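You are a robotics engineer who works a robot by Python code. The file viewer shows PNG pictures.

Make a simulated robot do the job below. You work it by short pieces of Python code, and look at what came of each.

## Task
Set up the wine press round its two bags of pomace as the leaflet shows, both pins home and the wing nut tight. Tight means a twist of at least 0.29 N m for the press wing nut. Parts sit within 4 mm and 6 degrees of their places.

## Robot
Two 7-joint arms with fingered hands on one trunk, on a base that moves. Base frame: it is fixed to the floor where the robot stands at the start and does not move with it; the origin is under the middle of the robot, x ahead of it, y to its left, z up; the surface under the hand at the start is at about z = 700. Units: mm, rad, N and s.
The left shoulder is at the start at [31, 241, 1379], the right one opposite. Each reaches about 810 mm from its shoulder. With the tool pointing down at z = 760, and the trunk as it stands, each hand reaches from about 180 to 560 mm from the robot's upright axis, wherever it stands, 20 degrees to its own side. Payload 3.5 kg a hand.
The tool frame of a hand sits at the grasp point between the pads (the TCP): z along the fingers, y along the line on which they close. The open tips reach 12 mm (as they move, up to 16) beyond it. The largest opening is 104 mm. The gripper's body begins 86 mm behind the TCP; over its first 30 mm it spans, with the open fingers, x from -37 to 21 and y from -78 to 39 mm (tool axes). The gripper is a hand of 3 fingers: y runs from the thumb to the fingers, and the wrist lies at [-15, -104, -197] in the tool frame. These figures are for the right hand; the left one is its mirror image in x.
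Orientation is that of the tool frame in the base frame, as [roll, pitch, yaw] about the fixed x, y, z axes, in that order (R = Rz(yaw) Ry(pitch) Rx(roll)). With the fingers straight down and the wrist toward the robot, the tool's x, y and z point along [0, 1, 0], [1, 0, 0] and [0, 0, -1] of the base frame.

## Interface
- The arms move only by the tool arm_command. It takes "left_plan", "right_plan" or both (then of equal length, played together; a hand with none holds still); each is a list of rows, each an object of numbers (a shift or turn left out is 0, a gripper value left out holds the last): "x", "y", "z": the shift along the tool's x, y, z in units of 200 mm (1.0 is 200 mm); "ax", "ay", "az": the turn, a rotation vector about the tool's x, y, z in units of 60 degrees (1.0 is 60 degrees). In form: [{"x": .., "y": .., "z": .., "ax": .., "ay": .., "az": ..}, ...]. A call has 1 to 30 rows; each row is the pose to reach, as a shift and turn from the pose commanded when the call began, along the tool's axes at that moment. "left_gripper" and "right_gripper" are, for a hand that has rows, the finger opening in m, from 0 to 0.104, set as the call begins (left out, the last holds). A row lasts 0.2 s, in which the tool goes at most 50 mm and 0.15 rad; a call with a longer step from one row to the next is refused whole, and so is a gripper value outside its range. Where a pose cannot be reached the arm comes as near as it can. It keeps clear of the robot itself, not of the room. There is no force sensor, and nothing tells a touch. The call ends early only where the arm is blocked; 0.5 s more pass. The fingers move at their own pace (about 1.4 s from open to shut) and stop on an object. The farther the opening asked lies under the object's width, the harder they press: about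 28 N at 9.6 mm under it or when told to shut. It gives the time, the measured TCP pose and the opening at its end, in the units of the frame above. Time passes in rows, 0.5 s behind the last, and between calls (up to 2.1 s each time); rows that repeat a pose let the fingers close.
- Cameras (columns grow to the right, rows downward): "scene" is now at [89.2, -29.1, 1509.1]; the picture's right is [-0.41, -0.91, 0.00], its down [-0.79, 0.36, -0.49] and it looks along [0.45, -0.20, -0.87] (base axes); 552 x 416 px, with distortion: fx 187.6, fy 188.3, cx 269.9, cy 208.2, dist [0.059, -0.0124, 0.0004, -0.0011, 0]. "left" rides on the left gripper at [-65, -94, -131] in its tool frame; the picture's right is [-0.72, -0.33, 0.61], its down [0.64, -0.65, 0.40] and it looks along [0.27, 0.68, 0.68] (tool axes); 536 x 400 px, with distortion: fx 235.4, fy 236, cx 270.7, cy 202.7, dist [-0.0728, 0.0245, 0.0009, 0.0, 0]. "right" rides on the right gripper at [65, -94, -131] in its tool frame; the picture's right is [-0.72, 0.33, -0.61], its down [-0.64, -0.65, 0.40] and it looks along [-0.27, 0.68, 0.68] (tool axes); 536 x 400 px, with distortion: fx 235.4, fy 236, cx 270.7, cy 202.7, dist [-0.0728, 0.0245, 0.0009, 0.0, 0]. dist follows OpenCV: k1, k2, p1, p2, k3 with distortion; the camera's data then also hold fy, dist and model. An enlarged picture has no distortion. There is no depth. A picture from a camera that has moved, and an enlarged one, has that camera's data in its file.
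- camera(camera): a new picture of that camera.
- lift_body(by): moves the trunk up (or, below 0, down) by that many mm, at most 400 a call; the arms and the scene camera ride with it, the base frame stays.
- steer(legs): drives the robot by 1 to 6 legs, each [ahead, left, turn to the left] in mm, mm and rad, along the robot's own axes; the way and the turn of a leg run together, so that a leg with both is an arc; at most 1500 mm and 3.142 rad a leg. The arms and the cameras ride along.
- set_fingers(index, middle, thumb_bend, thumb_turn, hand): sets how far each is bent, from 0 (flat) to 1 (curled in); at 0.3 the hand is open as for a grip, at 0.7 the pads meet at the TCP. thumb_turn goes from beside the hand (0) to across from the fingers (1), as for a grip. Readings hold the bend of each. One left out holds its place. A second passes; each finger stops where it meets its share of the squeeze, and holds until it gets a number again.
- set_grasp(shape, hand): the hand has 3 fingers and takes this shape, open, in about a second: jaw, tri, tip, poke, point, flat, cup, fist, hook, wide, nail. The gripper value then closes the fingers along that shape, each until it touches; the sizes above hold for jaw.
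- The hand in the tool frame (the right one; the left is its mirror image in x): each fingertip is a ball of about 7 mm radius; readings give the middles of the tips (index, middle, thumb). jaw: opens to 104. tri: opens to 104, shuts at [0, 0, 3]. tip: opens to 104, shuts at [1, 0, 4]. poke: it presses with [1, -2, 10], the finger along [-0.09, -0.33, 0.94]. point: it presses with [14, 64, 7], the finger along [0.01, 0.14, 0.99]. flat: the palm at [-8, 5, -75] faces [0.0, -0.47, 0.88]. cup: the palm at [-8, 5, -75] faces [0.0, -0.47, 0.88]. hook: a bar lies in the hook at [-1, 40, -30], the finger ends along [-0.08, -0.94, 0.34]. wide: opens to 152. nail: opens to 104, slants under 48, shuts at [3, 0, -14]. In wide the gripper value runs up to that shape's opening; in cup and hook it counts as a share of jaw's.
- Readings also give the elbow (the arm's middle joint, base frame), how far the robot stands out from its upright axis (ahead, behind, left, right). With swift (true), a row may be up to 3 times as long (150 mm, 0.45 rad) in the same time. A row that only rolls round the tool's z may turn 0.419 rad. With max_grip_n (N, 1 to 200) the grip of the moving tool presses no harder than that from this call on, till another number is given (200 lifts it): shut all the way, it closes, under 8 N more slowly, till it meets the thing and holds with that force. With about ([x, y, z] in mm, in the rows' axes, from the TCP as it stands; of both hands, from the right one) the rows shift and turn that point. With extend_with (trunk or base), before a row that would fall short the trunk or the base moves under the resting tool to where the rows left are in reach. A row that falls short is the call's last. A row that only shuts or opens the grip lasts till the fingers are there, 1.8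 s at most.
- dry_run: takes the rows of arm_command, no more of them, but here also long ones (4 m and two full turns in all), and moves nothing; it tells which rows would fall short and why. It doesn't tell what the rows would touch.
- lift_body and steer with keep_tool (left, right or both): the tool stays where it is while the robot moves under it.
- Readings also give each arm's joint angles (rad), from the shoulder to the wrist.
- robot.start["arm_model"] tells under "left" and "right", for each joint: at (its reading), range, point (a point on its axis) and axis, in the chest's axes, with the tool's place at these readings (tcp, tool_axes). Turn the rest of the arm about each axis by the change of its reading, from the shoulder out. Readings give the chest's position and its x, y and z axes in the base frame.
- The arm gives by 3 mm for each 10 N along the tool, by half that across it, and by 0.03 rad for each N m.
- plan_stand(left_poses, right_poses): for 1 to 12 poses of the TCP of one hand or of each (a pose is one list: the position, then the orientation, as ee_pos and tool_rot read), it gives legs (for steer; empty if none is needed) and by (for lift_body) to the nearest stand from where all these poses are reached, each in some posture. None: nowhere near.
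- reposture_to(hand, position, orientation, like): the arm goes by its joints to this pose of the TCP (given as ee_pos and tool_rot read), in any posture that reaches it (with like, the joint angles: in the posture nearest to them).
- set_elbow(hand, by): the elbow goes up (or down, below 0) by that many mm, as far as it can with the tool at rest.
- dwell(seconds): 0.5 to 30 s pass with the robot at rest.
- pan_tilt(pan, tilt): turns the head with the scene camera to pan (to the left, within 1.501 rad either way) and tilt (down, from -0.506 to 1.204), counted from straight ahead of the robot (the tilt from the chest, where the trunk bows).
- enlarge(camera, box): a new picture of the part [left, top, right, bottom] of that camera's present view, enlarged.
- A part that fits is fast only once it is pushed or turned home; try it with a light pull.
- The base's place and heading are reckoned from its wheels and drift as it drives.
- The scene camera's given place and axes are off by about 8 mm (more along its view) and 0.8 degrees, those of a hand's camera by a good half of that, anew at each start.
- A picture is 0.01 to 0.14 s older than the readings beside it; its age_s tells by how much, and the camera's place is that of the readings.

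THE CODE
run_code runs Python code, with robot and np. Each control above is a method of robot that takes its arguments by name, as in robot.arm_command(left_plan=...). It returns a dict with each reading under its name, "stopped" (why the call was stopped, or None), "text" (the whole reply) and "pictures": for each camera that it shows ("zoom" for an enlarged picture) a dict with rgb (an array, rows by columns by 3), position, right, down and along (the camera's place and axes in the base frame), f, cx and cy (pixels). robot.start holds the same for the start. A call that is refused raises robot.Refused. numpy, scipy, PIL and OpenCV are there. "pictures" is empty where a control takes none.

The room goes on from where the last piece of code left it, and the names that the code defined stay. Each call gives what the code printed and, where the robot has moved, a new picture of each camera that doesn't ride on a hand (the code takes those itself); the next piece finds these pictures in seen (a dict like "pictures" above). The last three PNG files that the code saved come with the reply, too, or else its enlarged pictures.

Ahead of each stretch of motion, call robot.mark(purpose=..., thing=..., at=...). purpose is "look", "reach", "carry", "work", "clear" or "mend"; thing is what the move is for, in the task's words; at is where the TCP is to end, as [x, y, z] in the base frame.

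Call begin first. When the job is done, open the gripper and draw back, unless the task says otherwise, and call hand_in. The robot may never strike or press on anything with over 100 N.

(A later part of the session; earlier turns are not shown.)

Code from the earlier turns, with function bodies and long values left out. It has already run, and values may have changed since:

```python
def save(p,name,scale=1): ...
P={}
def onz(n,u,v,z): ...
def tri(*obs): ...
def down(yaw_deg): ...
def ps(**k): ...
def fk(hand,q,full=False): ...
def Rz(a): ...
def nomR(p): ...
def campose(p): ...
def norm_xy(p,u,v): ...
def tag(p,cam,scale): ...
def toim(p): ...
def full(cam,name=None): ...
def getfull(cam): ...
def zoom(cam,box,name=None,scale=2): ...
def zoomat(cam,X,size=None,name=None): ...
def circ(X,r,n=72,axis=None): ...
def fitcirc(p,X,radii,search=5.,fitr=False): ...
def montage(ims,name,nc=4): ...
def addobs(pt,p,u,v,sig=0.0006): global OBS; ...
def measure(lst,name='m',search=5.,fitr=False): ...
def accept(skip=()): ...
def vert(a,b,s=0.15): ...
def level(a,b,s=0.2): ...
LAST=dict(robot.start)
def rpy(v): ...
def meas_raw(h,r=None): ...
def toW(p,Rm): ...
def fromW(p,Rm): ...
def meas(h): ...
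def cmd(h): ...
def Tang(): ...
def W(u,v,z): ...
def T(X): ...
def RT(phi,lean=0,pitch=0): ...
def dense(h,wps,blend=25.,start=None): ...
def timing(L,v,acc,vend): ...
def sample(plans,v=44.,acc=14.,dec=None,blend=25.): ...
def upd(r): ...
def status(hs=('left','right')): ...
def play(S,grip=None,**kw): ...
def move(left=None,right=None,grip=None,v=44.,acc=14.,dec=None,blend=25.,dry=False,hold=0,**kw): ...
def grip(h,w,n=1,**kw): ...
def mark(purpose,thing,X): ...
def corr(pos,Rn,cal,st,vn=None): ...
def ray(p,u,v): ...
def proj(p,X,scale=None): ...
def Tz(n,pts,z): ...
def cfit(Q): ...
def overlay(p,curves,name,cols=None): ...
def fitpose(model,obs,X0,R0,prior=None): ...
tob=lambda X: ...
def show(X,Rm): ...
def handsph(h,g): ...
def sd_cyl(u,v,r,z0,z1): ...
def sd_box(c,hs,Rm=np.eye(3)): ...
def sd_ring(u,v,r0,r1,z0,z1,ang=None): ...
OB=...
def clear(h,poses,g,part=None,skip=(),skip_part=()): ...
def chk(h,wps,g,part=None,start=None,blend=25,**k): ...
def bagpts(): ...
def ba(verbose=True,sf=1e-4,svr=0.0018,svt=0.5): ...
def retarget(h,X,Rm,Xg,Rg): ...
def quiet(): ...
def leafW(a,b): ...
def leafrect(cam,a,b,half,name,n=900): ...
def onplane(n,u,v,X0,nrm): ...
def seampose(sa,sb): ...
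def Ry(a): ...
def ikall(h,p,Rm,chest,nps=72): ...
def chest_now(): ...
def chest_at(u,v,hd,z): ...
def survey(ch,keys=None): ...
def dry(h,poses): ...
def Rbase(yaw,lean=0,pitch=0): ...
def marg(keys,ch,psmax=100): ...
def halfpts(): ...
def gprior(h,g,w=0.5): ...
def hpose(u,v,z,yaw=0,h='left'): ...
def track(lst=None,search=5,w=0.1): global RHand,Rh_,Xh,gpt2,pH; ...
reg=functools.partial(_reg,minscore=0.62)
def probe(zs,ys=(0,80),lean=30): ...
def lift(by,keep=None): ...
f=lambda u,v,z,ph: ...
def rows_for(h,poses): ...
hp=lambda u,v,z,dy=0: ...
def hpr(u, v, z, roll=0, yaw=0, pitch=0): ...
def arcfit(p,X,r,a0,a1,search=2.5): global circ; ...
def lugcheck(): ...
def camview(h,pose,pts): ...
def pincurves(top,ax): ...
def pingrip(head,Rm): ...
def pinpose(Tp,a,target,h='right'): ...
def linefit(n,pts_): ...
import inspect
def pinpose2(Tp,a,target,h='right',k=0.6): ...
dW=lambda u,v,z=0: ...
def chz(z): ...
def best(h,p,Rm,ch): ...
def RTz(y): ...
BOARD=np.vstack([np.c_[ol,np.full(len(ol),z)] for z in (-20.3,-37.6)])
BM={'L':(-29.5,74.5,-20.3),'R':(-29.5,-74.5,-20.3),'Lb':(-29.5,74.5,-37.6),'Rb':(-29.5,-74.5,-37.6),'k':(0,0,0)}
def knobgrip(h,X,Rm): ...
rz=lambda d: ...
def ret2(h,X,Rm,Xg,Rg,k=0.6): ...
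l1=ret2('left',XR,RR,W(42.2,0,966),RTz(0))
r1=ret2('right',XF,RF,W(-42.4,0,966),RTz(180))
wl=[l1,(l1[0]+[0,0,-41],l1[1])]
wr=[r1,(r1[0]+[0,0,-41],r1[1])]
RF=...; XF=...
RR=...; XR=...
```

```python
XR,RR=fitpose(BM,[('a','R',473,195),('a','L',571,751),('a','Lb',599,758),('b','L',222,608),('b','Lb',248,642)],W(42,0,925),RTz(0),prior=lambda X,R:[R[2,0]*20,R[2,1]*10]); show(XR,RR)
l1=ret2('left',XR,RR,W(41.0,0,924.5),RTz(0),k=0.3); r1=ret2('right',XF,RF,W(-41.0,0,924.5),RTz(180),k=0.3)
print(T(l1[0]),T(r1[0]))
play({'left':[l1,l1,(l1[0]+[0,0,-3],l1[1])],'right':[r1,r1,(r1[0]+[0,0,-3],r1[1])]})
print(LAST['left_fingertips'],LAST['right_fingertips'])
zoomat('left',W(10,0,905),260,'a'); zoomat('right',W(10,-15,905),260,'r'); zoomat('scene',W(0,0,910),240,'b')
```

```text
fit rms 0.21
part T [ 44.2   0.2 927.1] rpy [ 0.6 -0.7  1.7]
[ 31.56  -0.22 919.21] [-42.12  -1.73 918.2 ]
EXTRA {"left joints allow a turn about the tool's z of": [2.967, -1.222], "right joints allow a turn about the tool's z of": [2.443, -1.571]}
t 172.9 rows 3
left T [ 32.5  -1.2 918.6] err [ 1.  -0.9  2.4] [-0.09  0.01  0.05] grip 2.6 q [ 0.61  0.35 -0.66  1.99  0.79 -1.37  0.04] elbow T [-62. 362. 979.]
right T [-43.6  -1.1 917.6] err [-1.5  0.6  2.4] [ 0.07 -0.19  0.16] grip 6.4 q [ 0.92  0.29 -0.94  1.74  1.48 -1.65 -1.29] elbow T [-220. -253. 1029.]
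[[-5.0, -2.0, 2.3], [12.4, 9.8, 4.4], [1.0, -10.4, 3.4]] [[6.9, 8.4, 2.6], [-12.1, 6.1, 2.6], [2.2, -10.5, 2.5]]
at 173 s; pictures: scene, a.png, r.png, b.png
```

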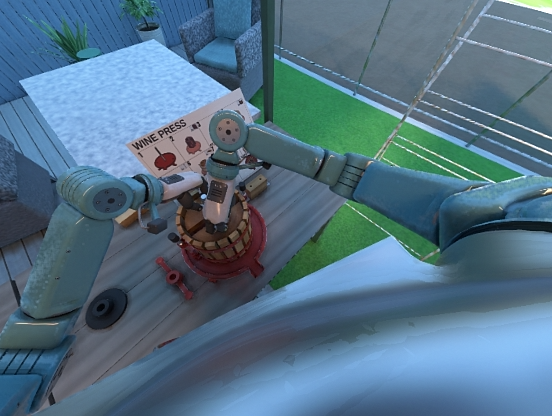

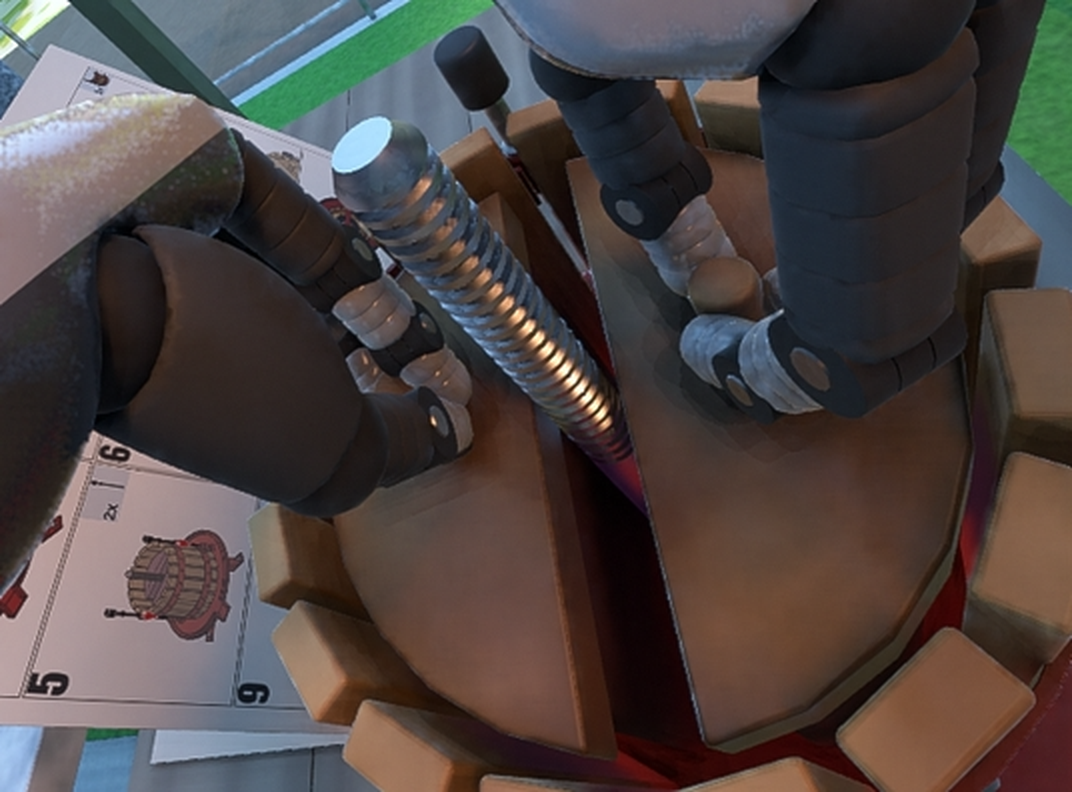

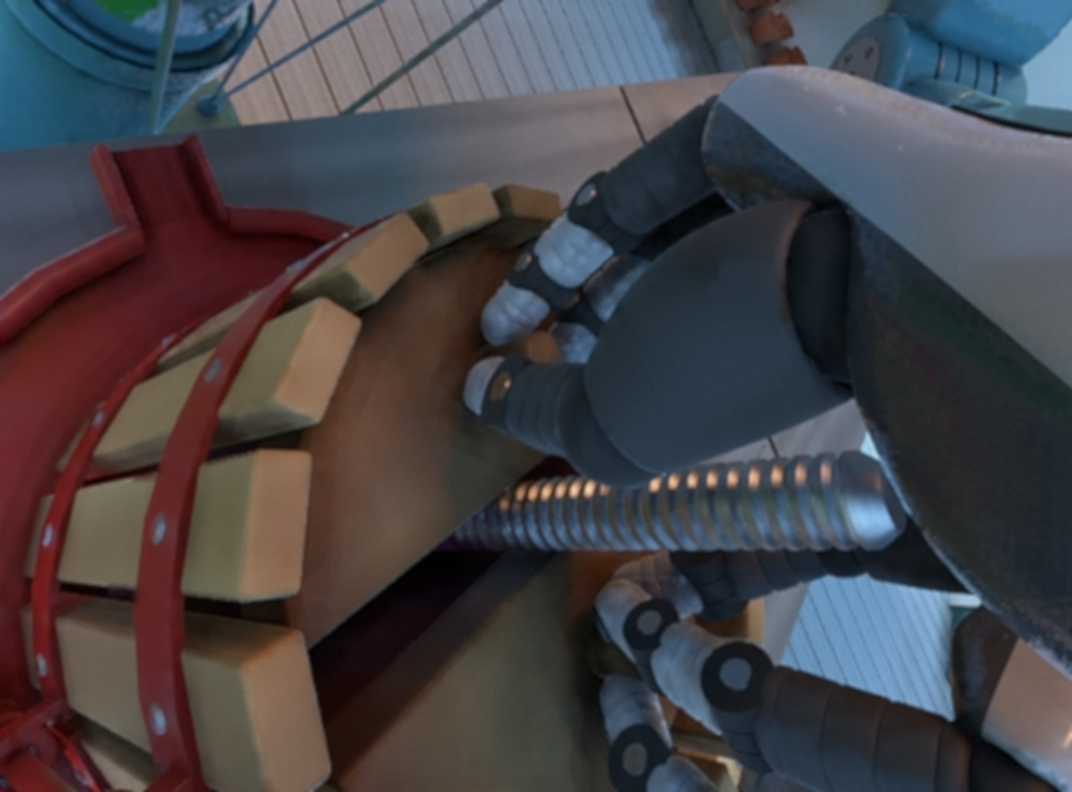

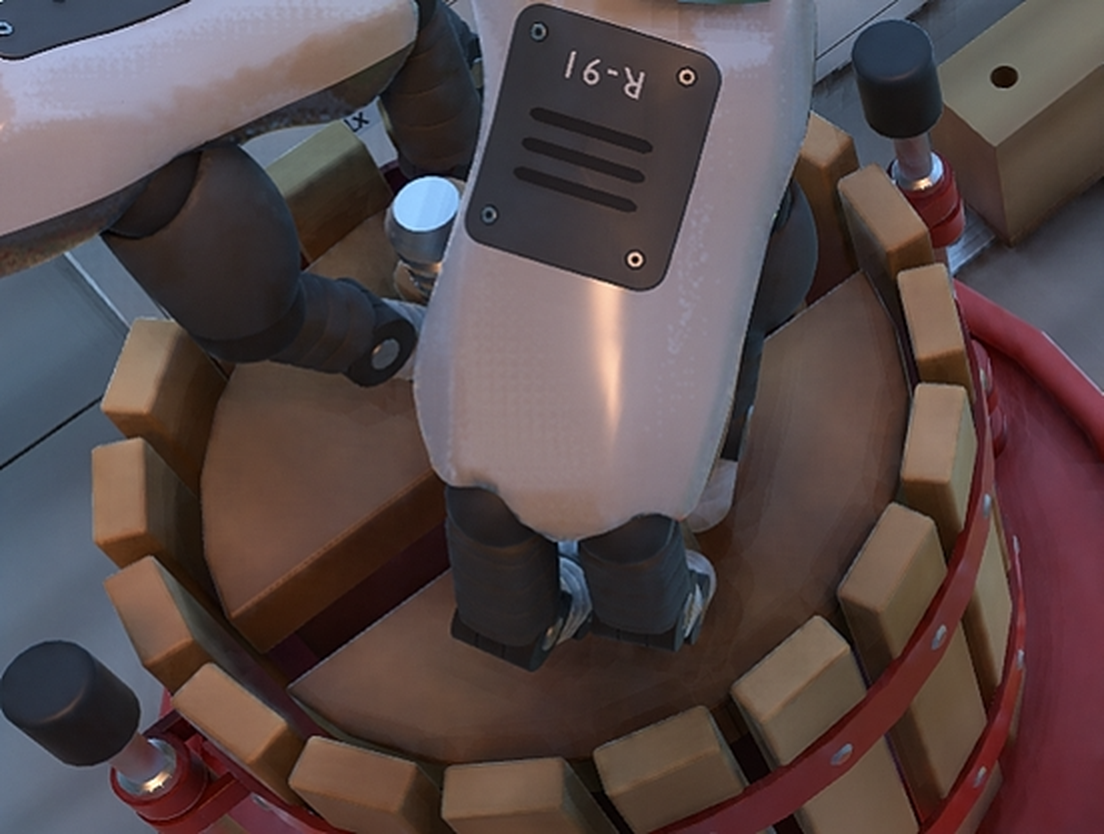

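```python
print('top a',Tz('a',[(363,145)],994.2),'b',Tz('b',[(427,203)],994.2))
XF,RF=fitpose(BM,[('a','L',566,161),('a','R',707,745),('a','k',723,284),('b','R',288,688),('b','L',861,270)],W(-42,0,925),RTz(180)); show(XF,RF)
XR,RR=fitpose(BM,[('a','L',585,752),('a','Lb',615,759),('a','R',498,193),('b','L',232,618),('b','Lb',259,653)],W(42,0,925),RTz(0),prior=lambda X,R:[R[2,0]*20,R[2,1]*10]); show(XR,RR)
for k in 'ab': overlay(k,[BOARD@RR.T+XR,circ(XR,6.7,16),BOARD@RF.T+XF,circ(XF,6.7,16)],k+'o')
zoomat('scene',W(315,150,720),240,'fb')
```

```text
top a [[-0.11  0.45]] b [[-0.19  0.09]]
fit rms 0.15
part T [-41.8   1.4 924.5] rpy [  0.8  -0.9 177.7]
fit rms 0.23
part T [ 39.9  -0.6 923.9] rpy [-0.5  0.  -1.2]
at 173 s; pictures: ao.png, bo.png, fb.png
```

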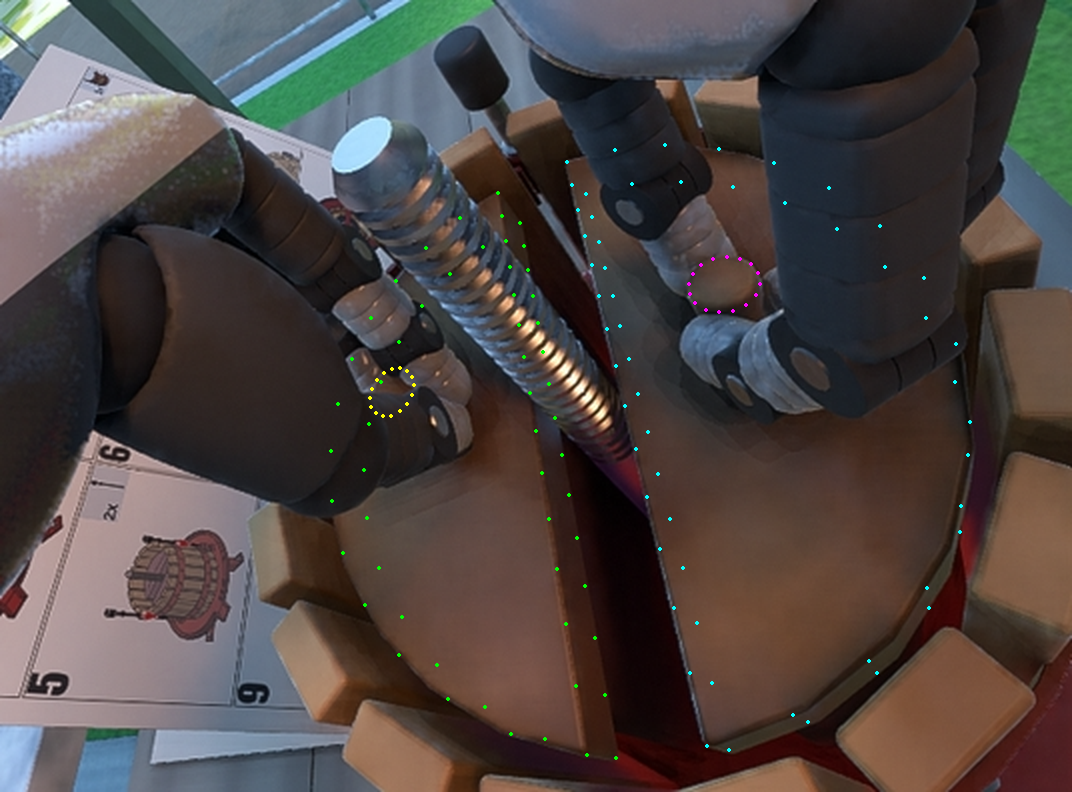

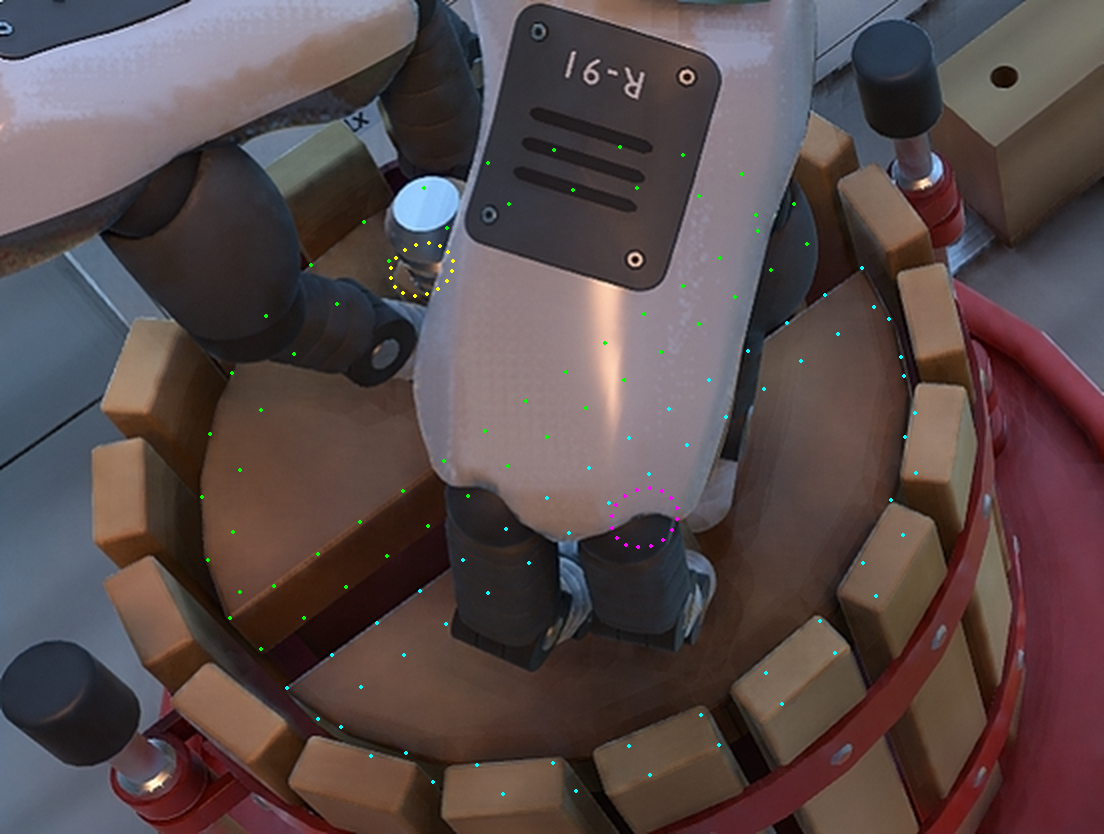

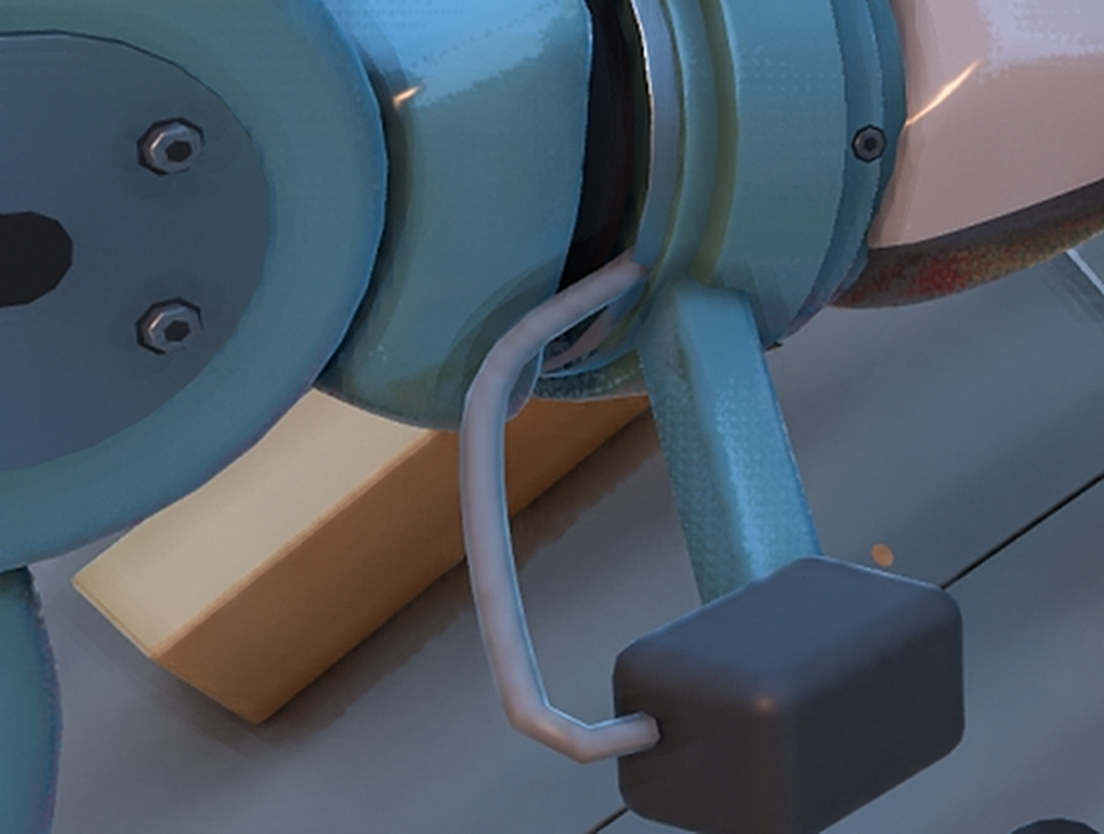

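```python
full('right','r'); full('scene','s')
X=onz('fb',260,723,702.3); print(T(X))
for z in (728,732,736,740,744): print(z,Tz('fb',[(150,657),(73,582),(432,431)],z).round(1).tolist())
print(Tz('fb',[(645,407)],702.3))
print([k for k in P])
```

```text
[304.59 228.98 702.3 ]
728 [[311.5, 231.7], [339.1, 235.6], [321.3, 167.2]]
732 [[307.7, 230.5], [335.2, 234.5], [317.4, 166.5]]
736 [[304.0, 229.4], [331.3, 233.4], [313.6, 165.8]]
740 [[300.2, 228.3], [327.3, 232.2], [309.8, 165.1]]
744 [[296.5, 227.2], [323.4, 231.1], [306.0, 164.4]]
[[318.7  135.74]]
['s_tray', 'l_tray', 'r_tray', 's_bags', 'r_bags', 's_half1', 'l_half1', 'l_half2', 's_half2', 'l_base', 's_left', 'r_board2', 'r', 'l', 'r_b1', 'r_b2', 'a', 'b', 'b1pre', 'b1cl', 'c', 'a0', 'b2cl', 's', 'b2s', 'b1', 'r1', 'a1', 'r2', 'fb']
at 173 s; pictures: r.png, s.png
```

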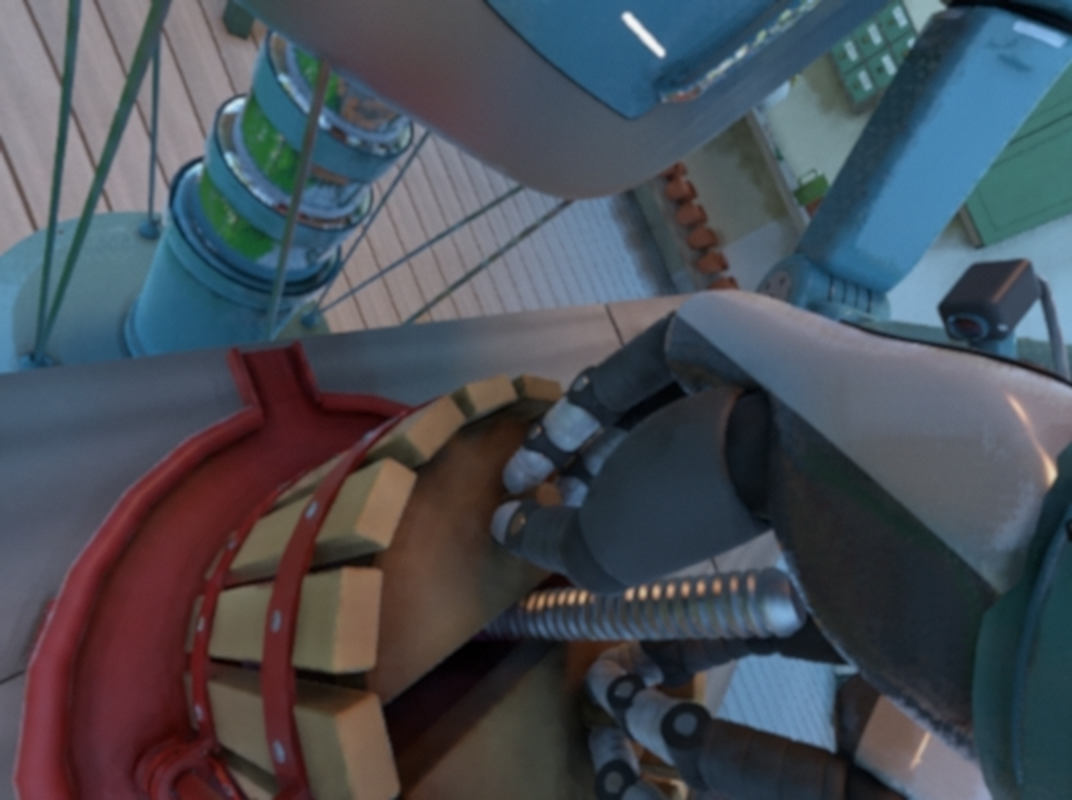

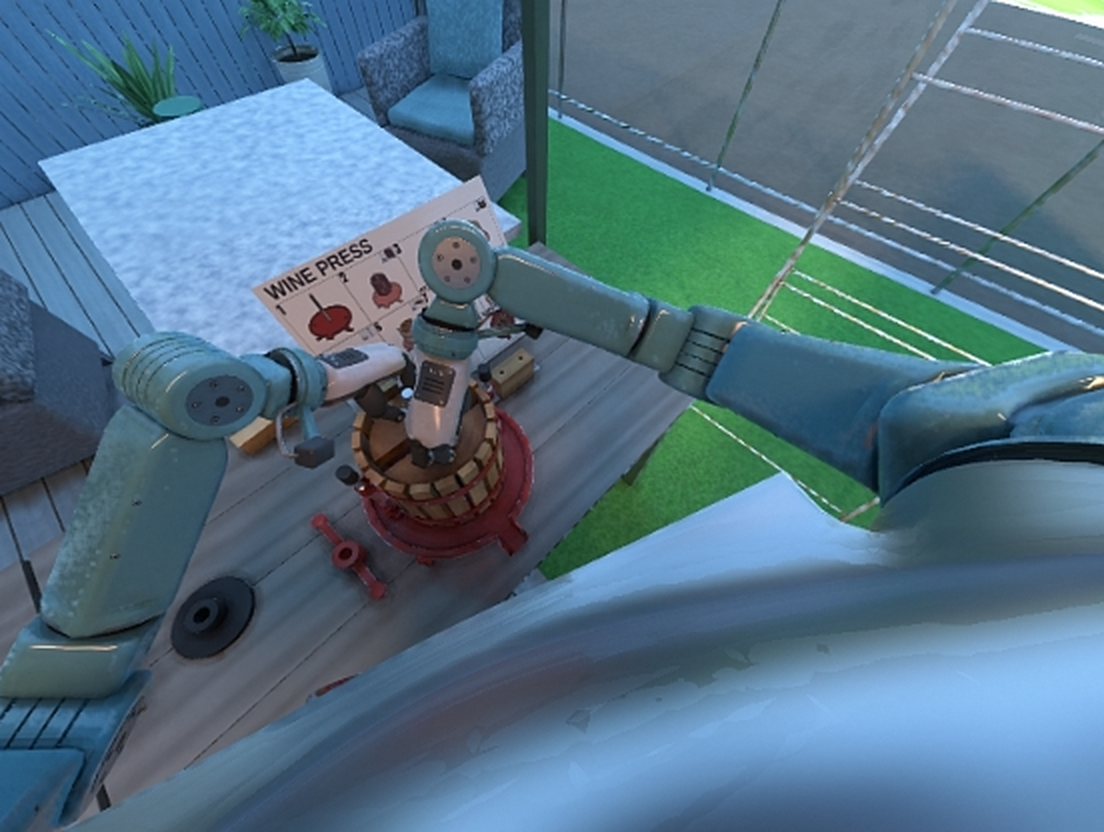

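```python
for k in ('s_left','l_base','l_half2'): toim(P[k]).save(k+'.png')
print({k:(P[k]['cam'],T(campose(P[k])[0]).round()) for k in ('s_left','l_base','l_half2')})
```

```text
{'s_left': ('scene', array([-382.,  104., 1509.])), 'l_base': ('left', array([-205.,  110., 1160.])), 'l_half2': ('left', array([-205.,  110., 1160.]))}
at 173 s; pictures: s_left.png, l_base.png, l_half2.png
```

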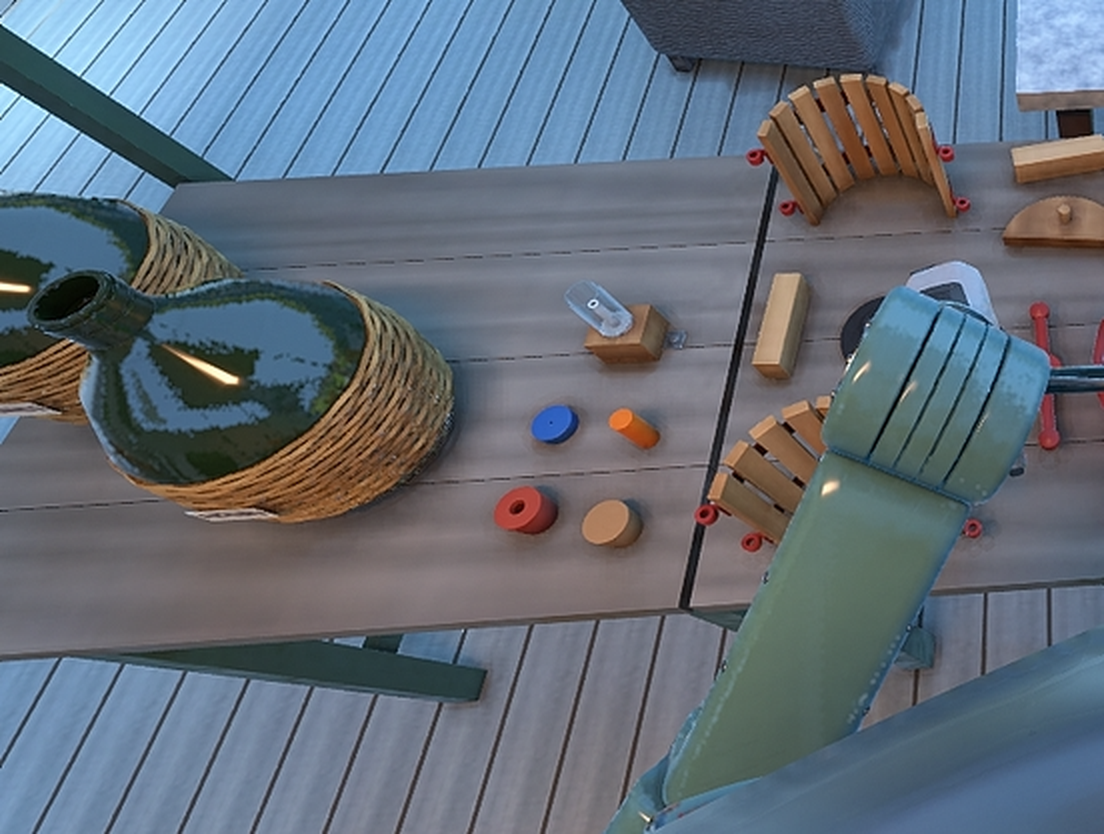

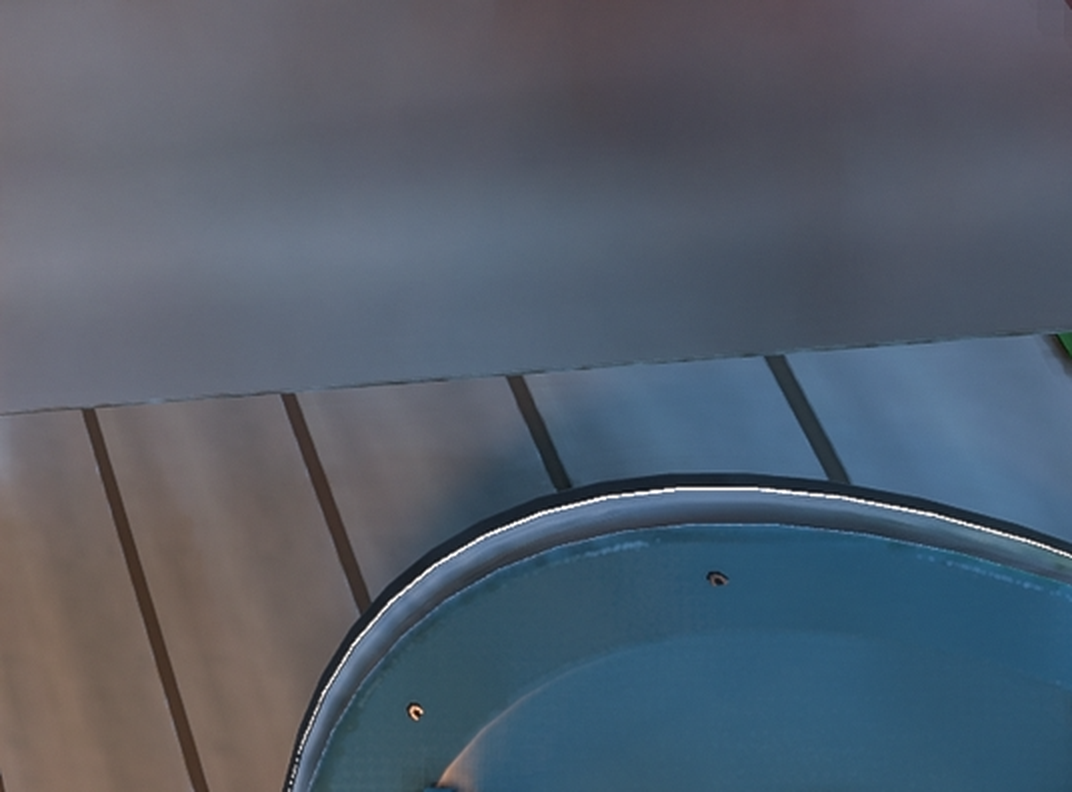

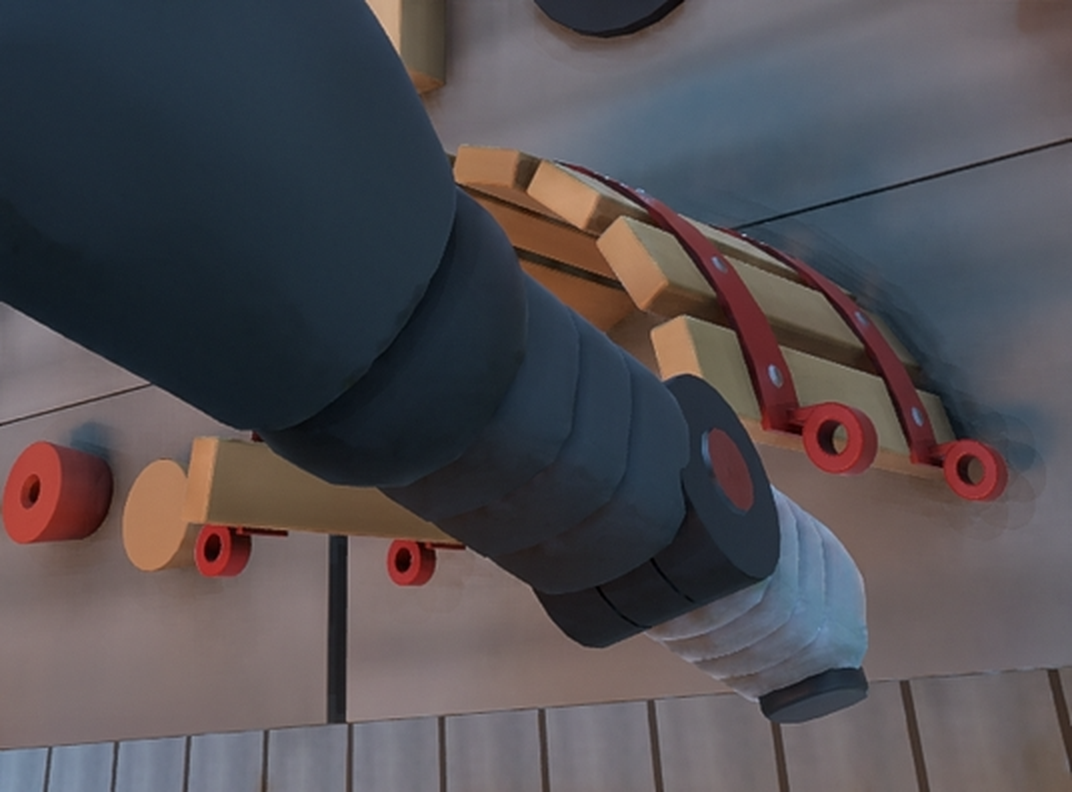

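```python
print('near block top',Tz('s_left',[(753,362),(776,365),(800,273),(775,273)],735.7).round(1).tolist())
print('far block top',Tz('s_left',[(1011,149),(1015,165)],735.7).round(1).tolist())
print('airlock base',Tz('s_left',[(660,361),(669,323),(606,362)],702.3).round(1).tolist())
for z in (800,820,840,860,880): print(z,Tz('s_left',[(583,295)],z).round())
print('holder top',Tz('s_left',[(618,325)],740).round())
print('bungs',Tz('s_left',[(645,437),(620,525),(560,428),(535,515)],702.3).round().tolist())
print('demijohn edge',Tz('s_left',[(455,420)],720).round(), [Tz('s_left',[(70,300)],z).round().tolist() for z in (1000,1050,1100)])
```

```text
near block top [[47.0, 507.0], [41.6, 481.6], [160.3, 473.4], [162.2, 502.1]]
far block top [[332.9, 234.3], [306.0, 228.8]]
airlock base [[73.9, 629.4], [123.7, 630.6], [76.8, 689.8]]
800 [[103. 664.]]
820 [[ 89. 648.]]
840 [[ 76. 632.]]
860 [[ 62. 616.]]
880 [[ 48. 601.]]
holder top [[101. 662.]]
bungs [[-18.0, 624.0], [-114.0, 626.0], [-2.0, 718.0], [-97.0, 715.0]]
demijohn edge [[  7. 818.]] [[[-12.0, 885.0]], [[-49.0, 809.0]], [[-85.0, 732.0]]]
at 173 s; pictures: none, as the robot has not moved
```

```python
OB.pop('stuff',None)
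OB['airlock']=sd_cyl(101,662,35,702,820); OB['demijohn']=sd_cyl(0,935,135,702,1020)
OB['plate']=sd_cyl(87.6,375.4,52,702,730); OB['nut']=sd_box([17.5,194,717],[90,20,16])
NB=(W(102.8,491,735.7),RTz(-3.2))
RB=RT(-93.2,10)
def blkgrip(X,Rb,off,Rm,depth=10): return X+Rb[:,0]*off+[0,0,-depth]-Rm[:,2]*3
gN=blkgrip(*NB,25,RB)
pl,Rl=cmd('left'); pr,Rr=cmd('right')
r1=ret2('right',XF,RF,W(-41.0,0.2,924.7),Rz(np.radians(2.0))@RF,k=0.0)
r1=(np.r_[r1[0][:2],pr[2]+2.4],r1[1]); l1=(pl+[0,0,2.4],Rl)
wl=[(pl+dW(4,0,38),Rl),(W(65,120,990),RT(-80,9)),(W(115,380,900),RB),(gN+[0,0,50],RB)]
park=(W(-60,-235,985),RT(48))
wr=[(r1[0]+dW(-2,0,38),r1[1]),(W(-62,-110,990),RT(90,4)),park]
print(camview('right',park,[W(0,0,935),W(60,-30,935),W(-60,-30,935),W(60,30,935),W(-60,30,935),W(0,0,1010)])*2)
chk('left',wl,34); chk('right',wr,30)
move(left=wl,right=wr,dry=True)
mark('carry','half-boards',pr)
play({'left':[l1],'right':[r1]})
mark('clear','half-boards',pl+dW(4,0,38))
play({'left':[l1]*2,'right':[r1]*2},{'left':32,'right':30},max_grip_n=200)
zoomat('left',W(10,0,905),260,'a'); zoomat('scene',W(0,0,910),240,'b')
```

```text
[[478. 172.]
 [554. 232.]
 [400. 172.]
 [536. 172.]
 [388. 100.]
 [546.  76.]]
clear (mm, step of 154, sphere): {('hand', 'spindle'): (14.8, 0, 0), ('hand', 'bagR'): (16.1, 0, 0), ('hand', 'bagF'): (27.1, 0, 0), ('hand', 'rear'): (15.6, 0, 11)}
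clear (mm, step of 119, sphere): {('hand', 'spindle'): (19.1, 0, 0), ('hand', 'bagF'): (17.0, 0, 0), ('hand', 'front'): (6.6, 0, 7)}
17 rows: every row is in reach
left fingertips at the last pose, as now bent (base frame): [[697.0, 159.0, 778.0], [708.0, 142.0, 773.0], [706.0, 164.0, 776.0]]
right fingertips at the last pose, as now bent (base frame): [[277.0, -448.0, 982.0], [284.0, -466.0, 982.0], [262.0, -461.0, 983.0]]
EXTRA {"left joints allow a turn about the tool's z of": [2.967, -1.222], "right joints allow a turn about the tool's z of": [2.618, -1.571]}
t 173.6 rows 1
left T [ 32.4  -0.9 919.1] err [ 0.8 -0.7  0.5] [0.02 0.04 0.15] grip 2.5 q [ 0.62  0.35 -0.66  1.99  0.79 -1.38  0.05] elbow T [-57. 358. 979.]
right T [-41.8  -0.7 918.6] err [-0.6  2.2  1. ] [-0.18  0.12  0.21] grip 6.6 q [ 0.94  0.28 -0.95  1.71  1.49 -1.67 -1.33] elbow T [-216. -253. 1031.]
EXTRA {"left joints allow a turn about the tool's z of": [2.967, -1.222], "right joints allow a turn about the tool's z of": [2.618, -1.571]}
t 175.7 rows 2
left T [ 30.4  -0.8 919.3] err [-1.1 -0.5  0.7] [ 0.16 -0.03 -0.04] grip 33.5 q [ 0.62  0.35 -0.66  2.    0.79 -1.38  0.05] elbow T [-60. 360. 980.]
right T [-43.   -2.1 917.9] err [-1.8  0.8  0.3] [ 0.05  0.07 -0.05] grip 26.1 q [ 0.93  0.28 -0.95  1.71  1.49 -1.67 -1.33] elbow T [-216. -254. 1033.]
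at 176 s; pictures: scene, a.png, b.png
```

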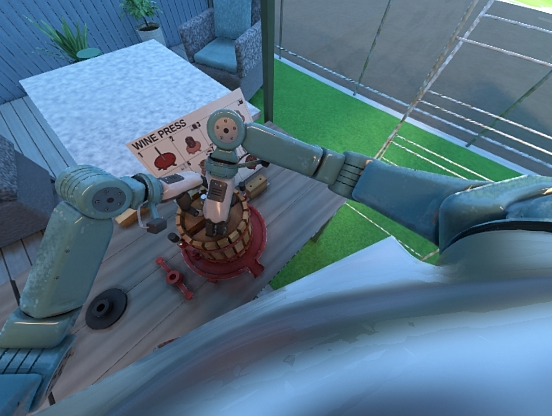

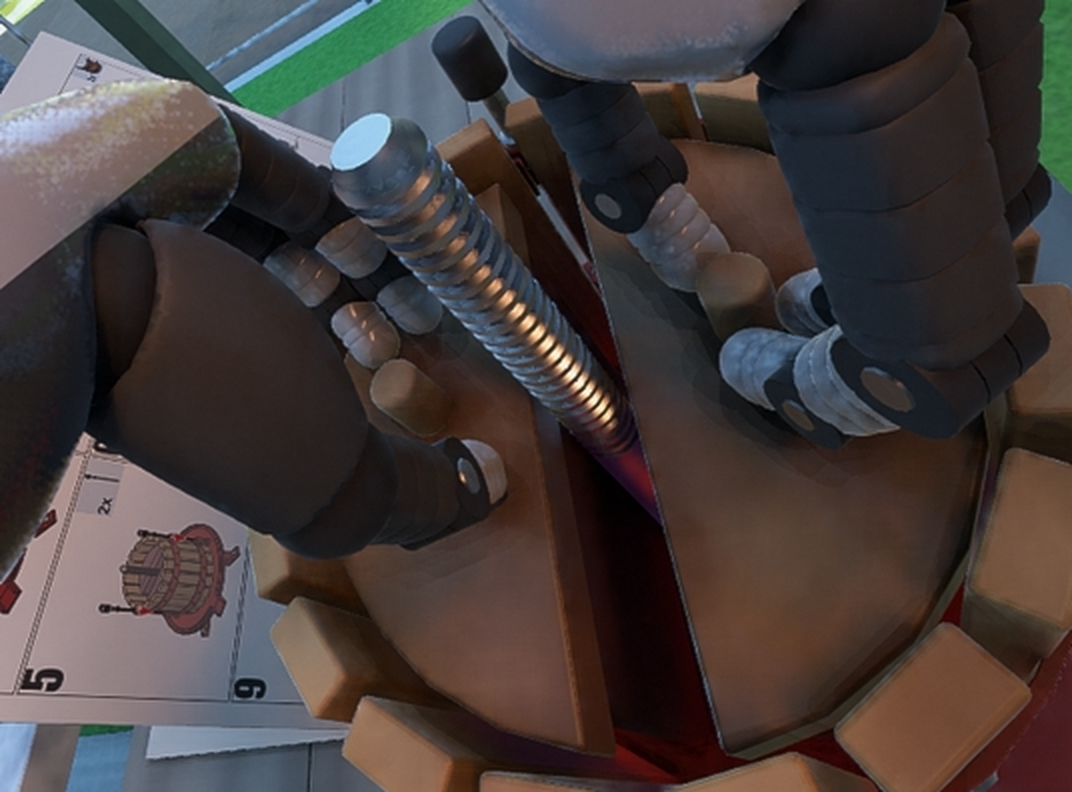

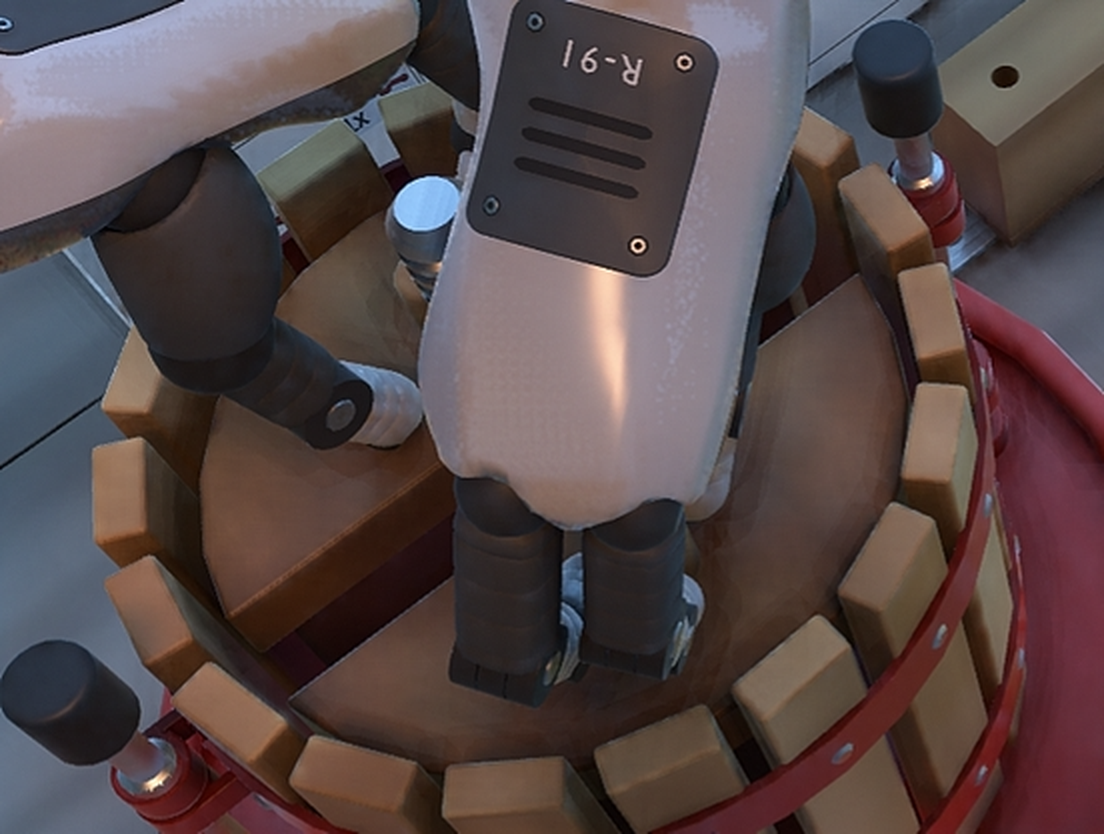

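```python
print('top a',Tz('a',[(361,143)],994.2),'b',Tz('b',[(427,203)],994.2))
XF,RF=fitpose(BM,[('a','R',722,753),('a','k',731,277),('b','R',288,699),('b','L',857,273)],W(-42,0,925),RTz(180)); show(XF,RF)
XR,RR=fitpose(BM,[('a','L',583,746),('a','Lb',614,753),('a','R',496,184),('a','k',396,385),('b','L',231,617),('b','Lb',258,652)],W(42,0,925),RTz(0)); show(XR,RR)
for k in 'ab': overlay(k,[BOARD@RR.T+XR,circ(XR,6.7,16),BOARD@RF.T+XF,circ(XF,6.7,16)],k+'o')
```

```text
top a [[ 0.73 -2.3 ]] b [[-0.16  0.08]]
fit rms 0.24
part T [-43.6   1.2 925.7] rpy [ -1.   -0.6 179.1]
fit rms 0.46
part T [ 38.6  -1.  926. ] rpy [-0.7 -1.2 -1.3]
at 176 s; pictures: ao.png, bo.png
```

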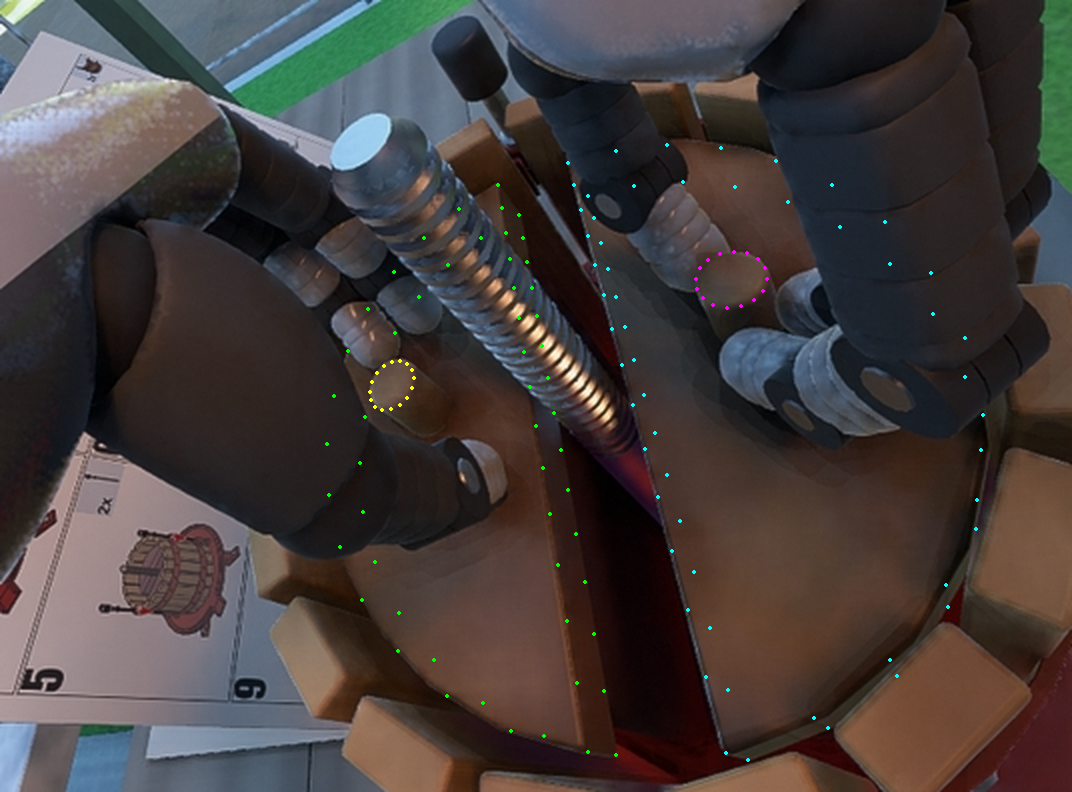

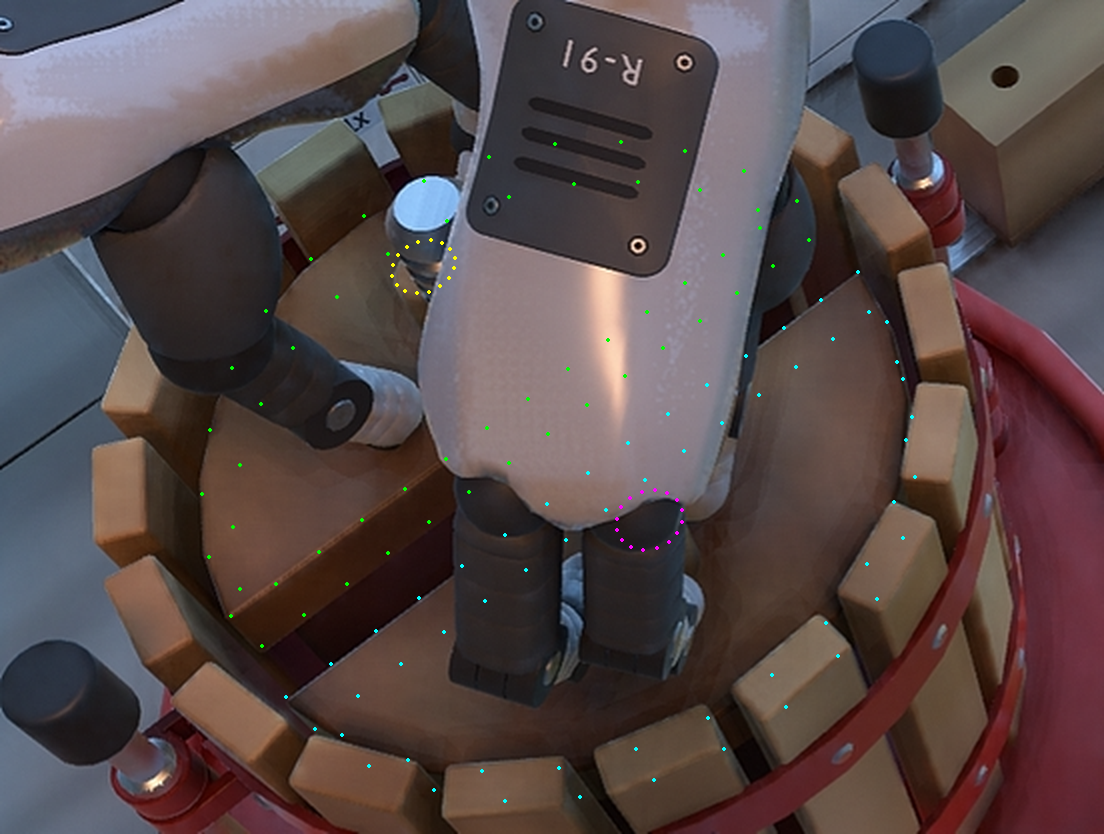

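```python
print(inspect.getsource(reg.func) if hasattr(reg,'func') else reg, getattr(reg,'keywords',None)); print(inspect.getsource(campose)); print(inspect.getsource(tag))
for z in (903,904,905): print(z,Tz('b',[(288,699),(857,273),(231,617)],z).round(1).tolist())
zoomat('scene',W(-12,70,904),70,'b1'); zoomat('scene',W(-12,-70,904),70,'b2'); zoomat('right',W(-25,-35,904),160,'r')
```

```text
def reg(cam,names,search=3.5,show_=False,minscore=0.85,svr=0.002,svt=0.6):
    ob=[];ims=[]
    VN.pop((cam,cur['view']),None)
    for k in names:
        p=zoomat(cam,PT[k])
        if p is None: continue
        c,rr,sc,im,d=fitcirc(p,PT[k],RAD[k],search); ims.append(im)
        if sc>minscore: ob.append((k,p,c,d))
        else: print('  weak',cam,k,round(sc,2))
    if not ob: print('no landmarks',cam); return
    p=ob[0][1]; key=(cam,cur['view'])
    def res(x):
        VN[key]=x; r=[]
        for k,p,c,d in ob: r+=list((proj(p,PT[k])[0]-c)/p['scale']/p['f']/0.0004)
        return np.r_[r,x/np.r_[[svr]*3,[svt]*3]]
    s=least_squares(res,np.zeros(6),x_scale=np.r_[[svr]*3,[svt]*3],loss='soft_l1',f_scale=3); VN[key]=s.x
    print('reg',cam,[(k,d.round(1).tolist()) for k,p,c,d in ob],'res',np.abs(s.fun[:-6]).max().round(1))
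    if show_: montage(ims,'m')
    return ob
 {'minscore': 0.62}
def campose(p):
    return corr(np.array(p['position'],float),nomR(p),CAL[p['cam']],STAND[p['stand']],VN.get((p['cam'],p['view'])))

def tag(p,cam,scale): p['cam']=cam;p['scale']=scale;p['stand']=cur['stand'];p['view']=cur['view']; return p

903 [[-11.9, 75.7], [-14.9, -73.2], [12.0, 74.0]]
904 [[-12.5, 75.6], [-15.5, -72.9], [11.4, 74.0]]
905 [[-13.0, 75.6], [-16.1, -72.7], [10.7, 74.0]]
at 176 s; pictures: b1.png, b2.png, r.png
```

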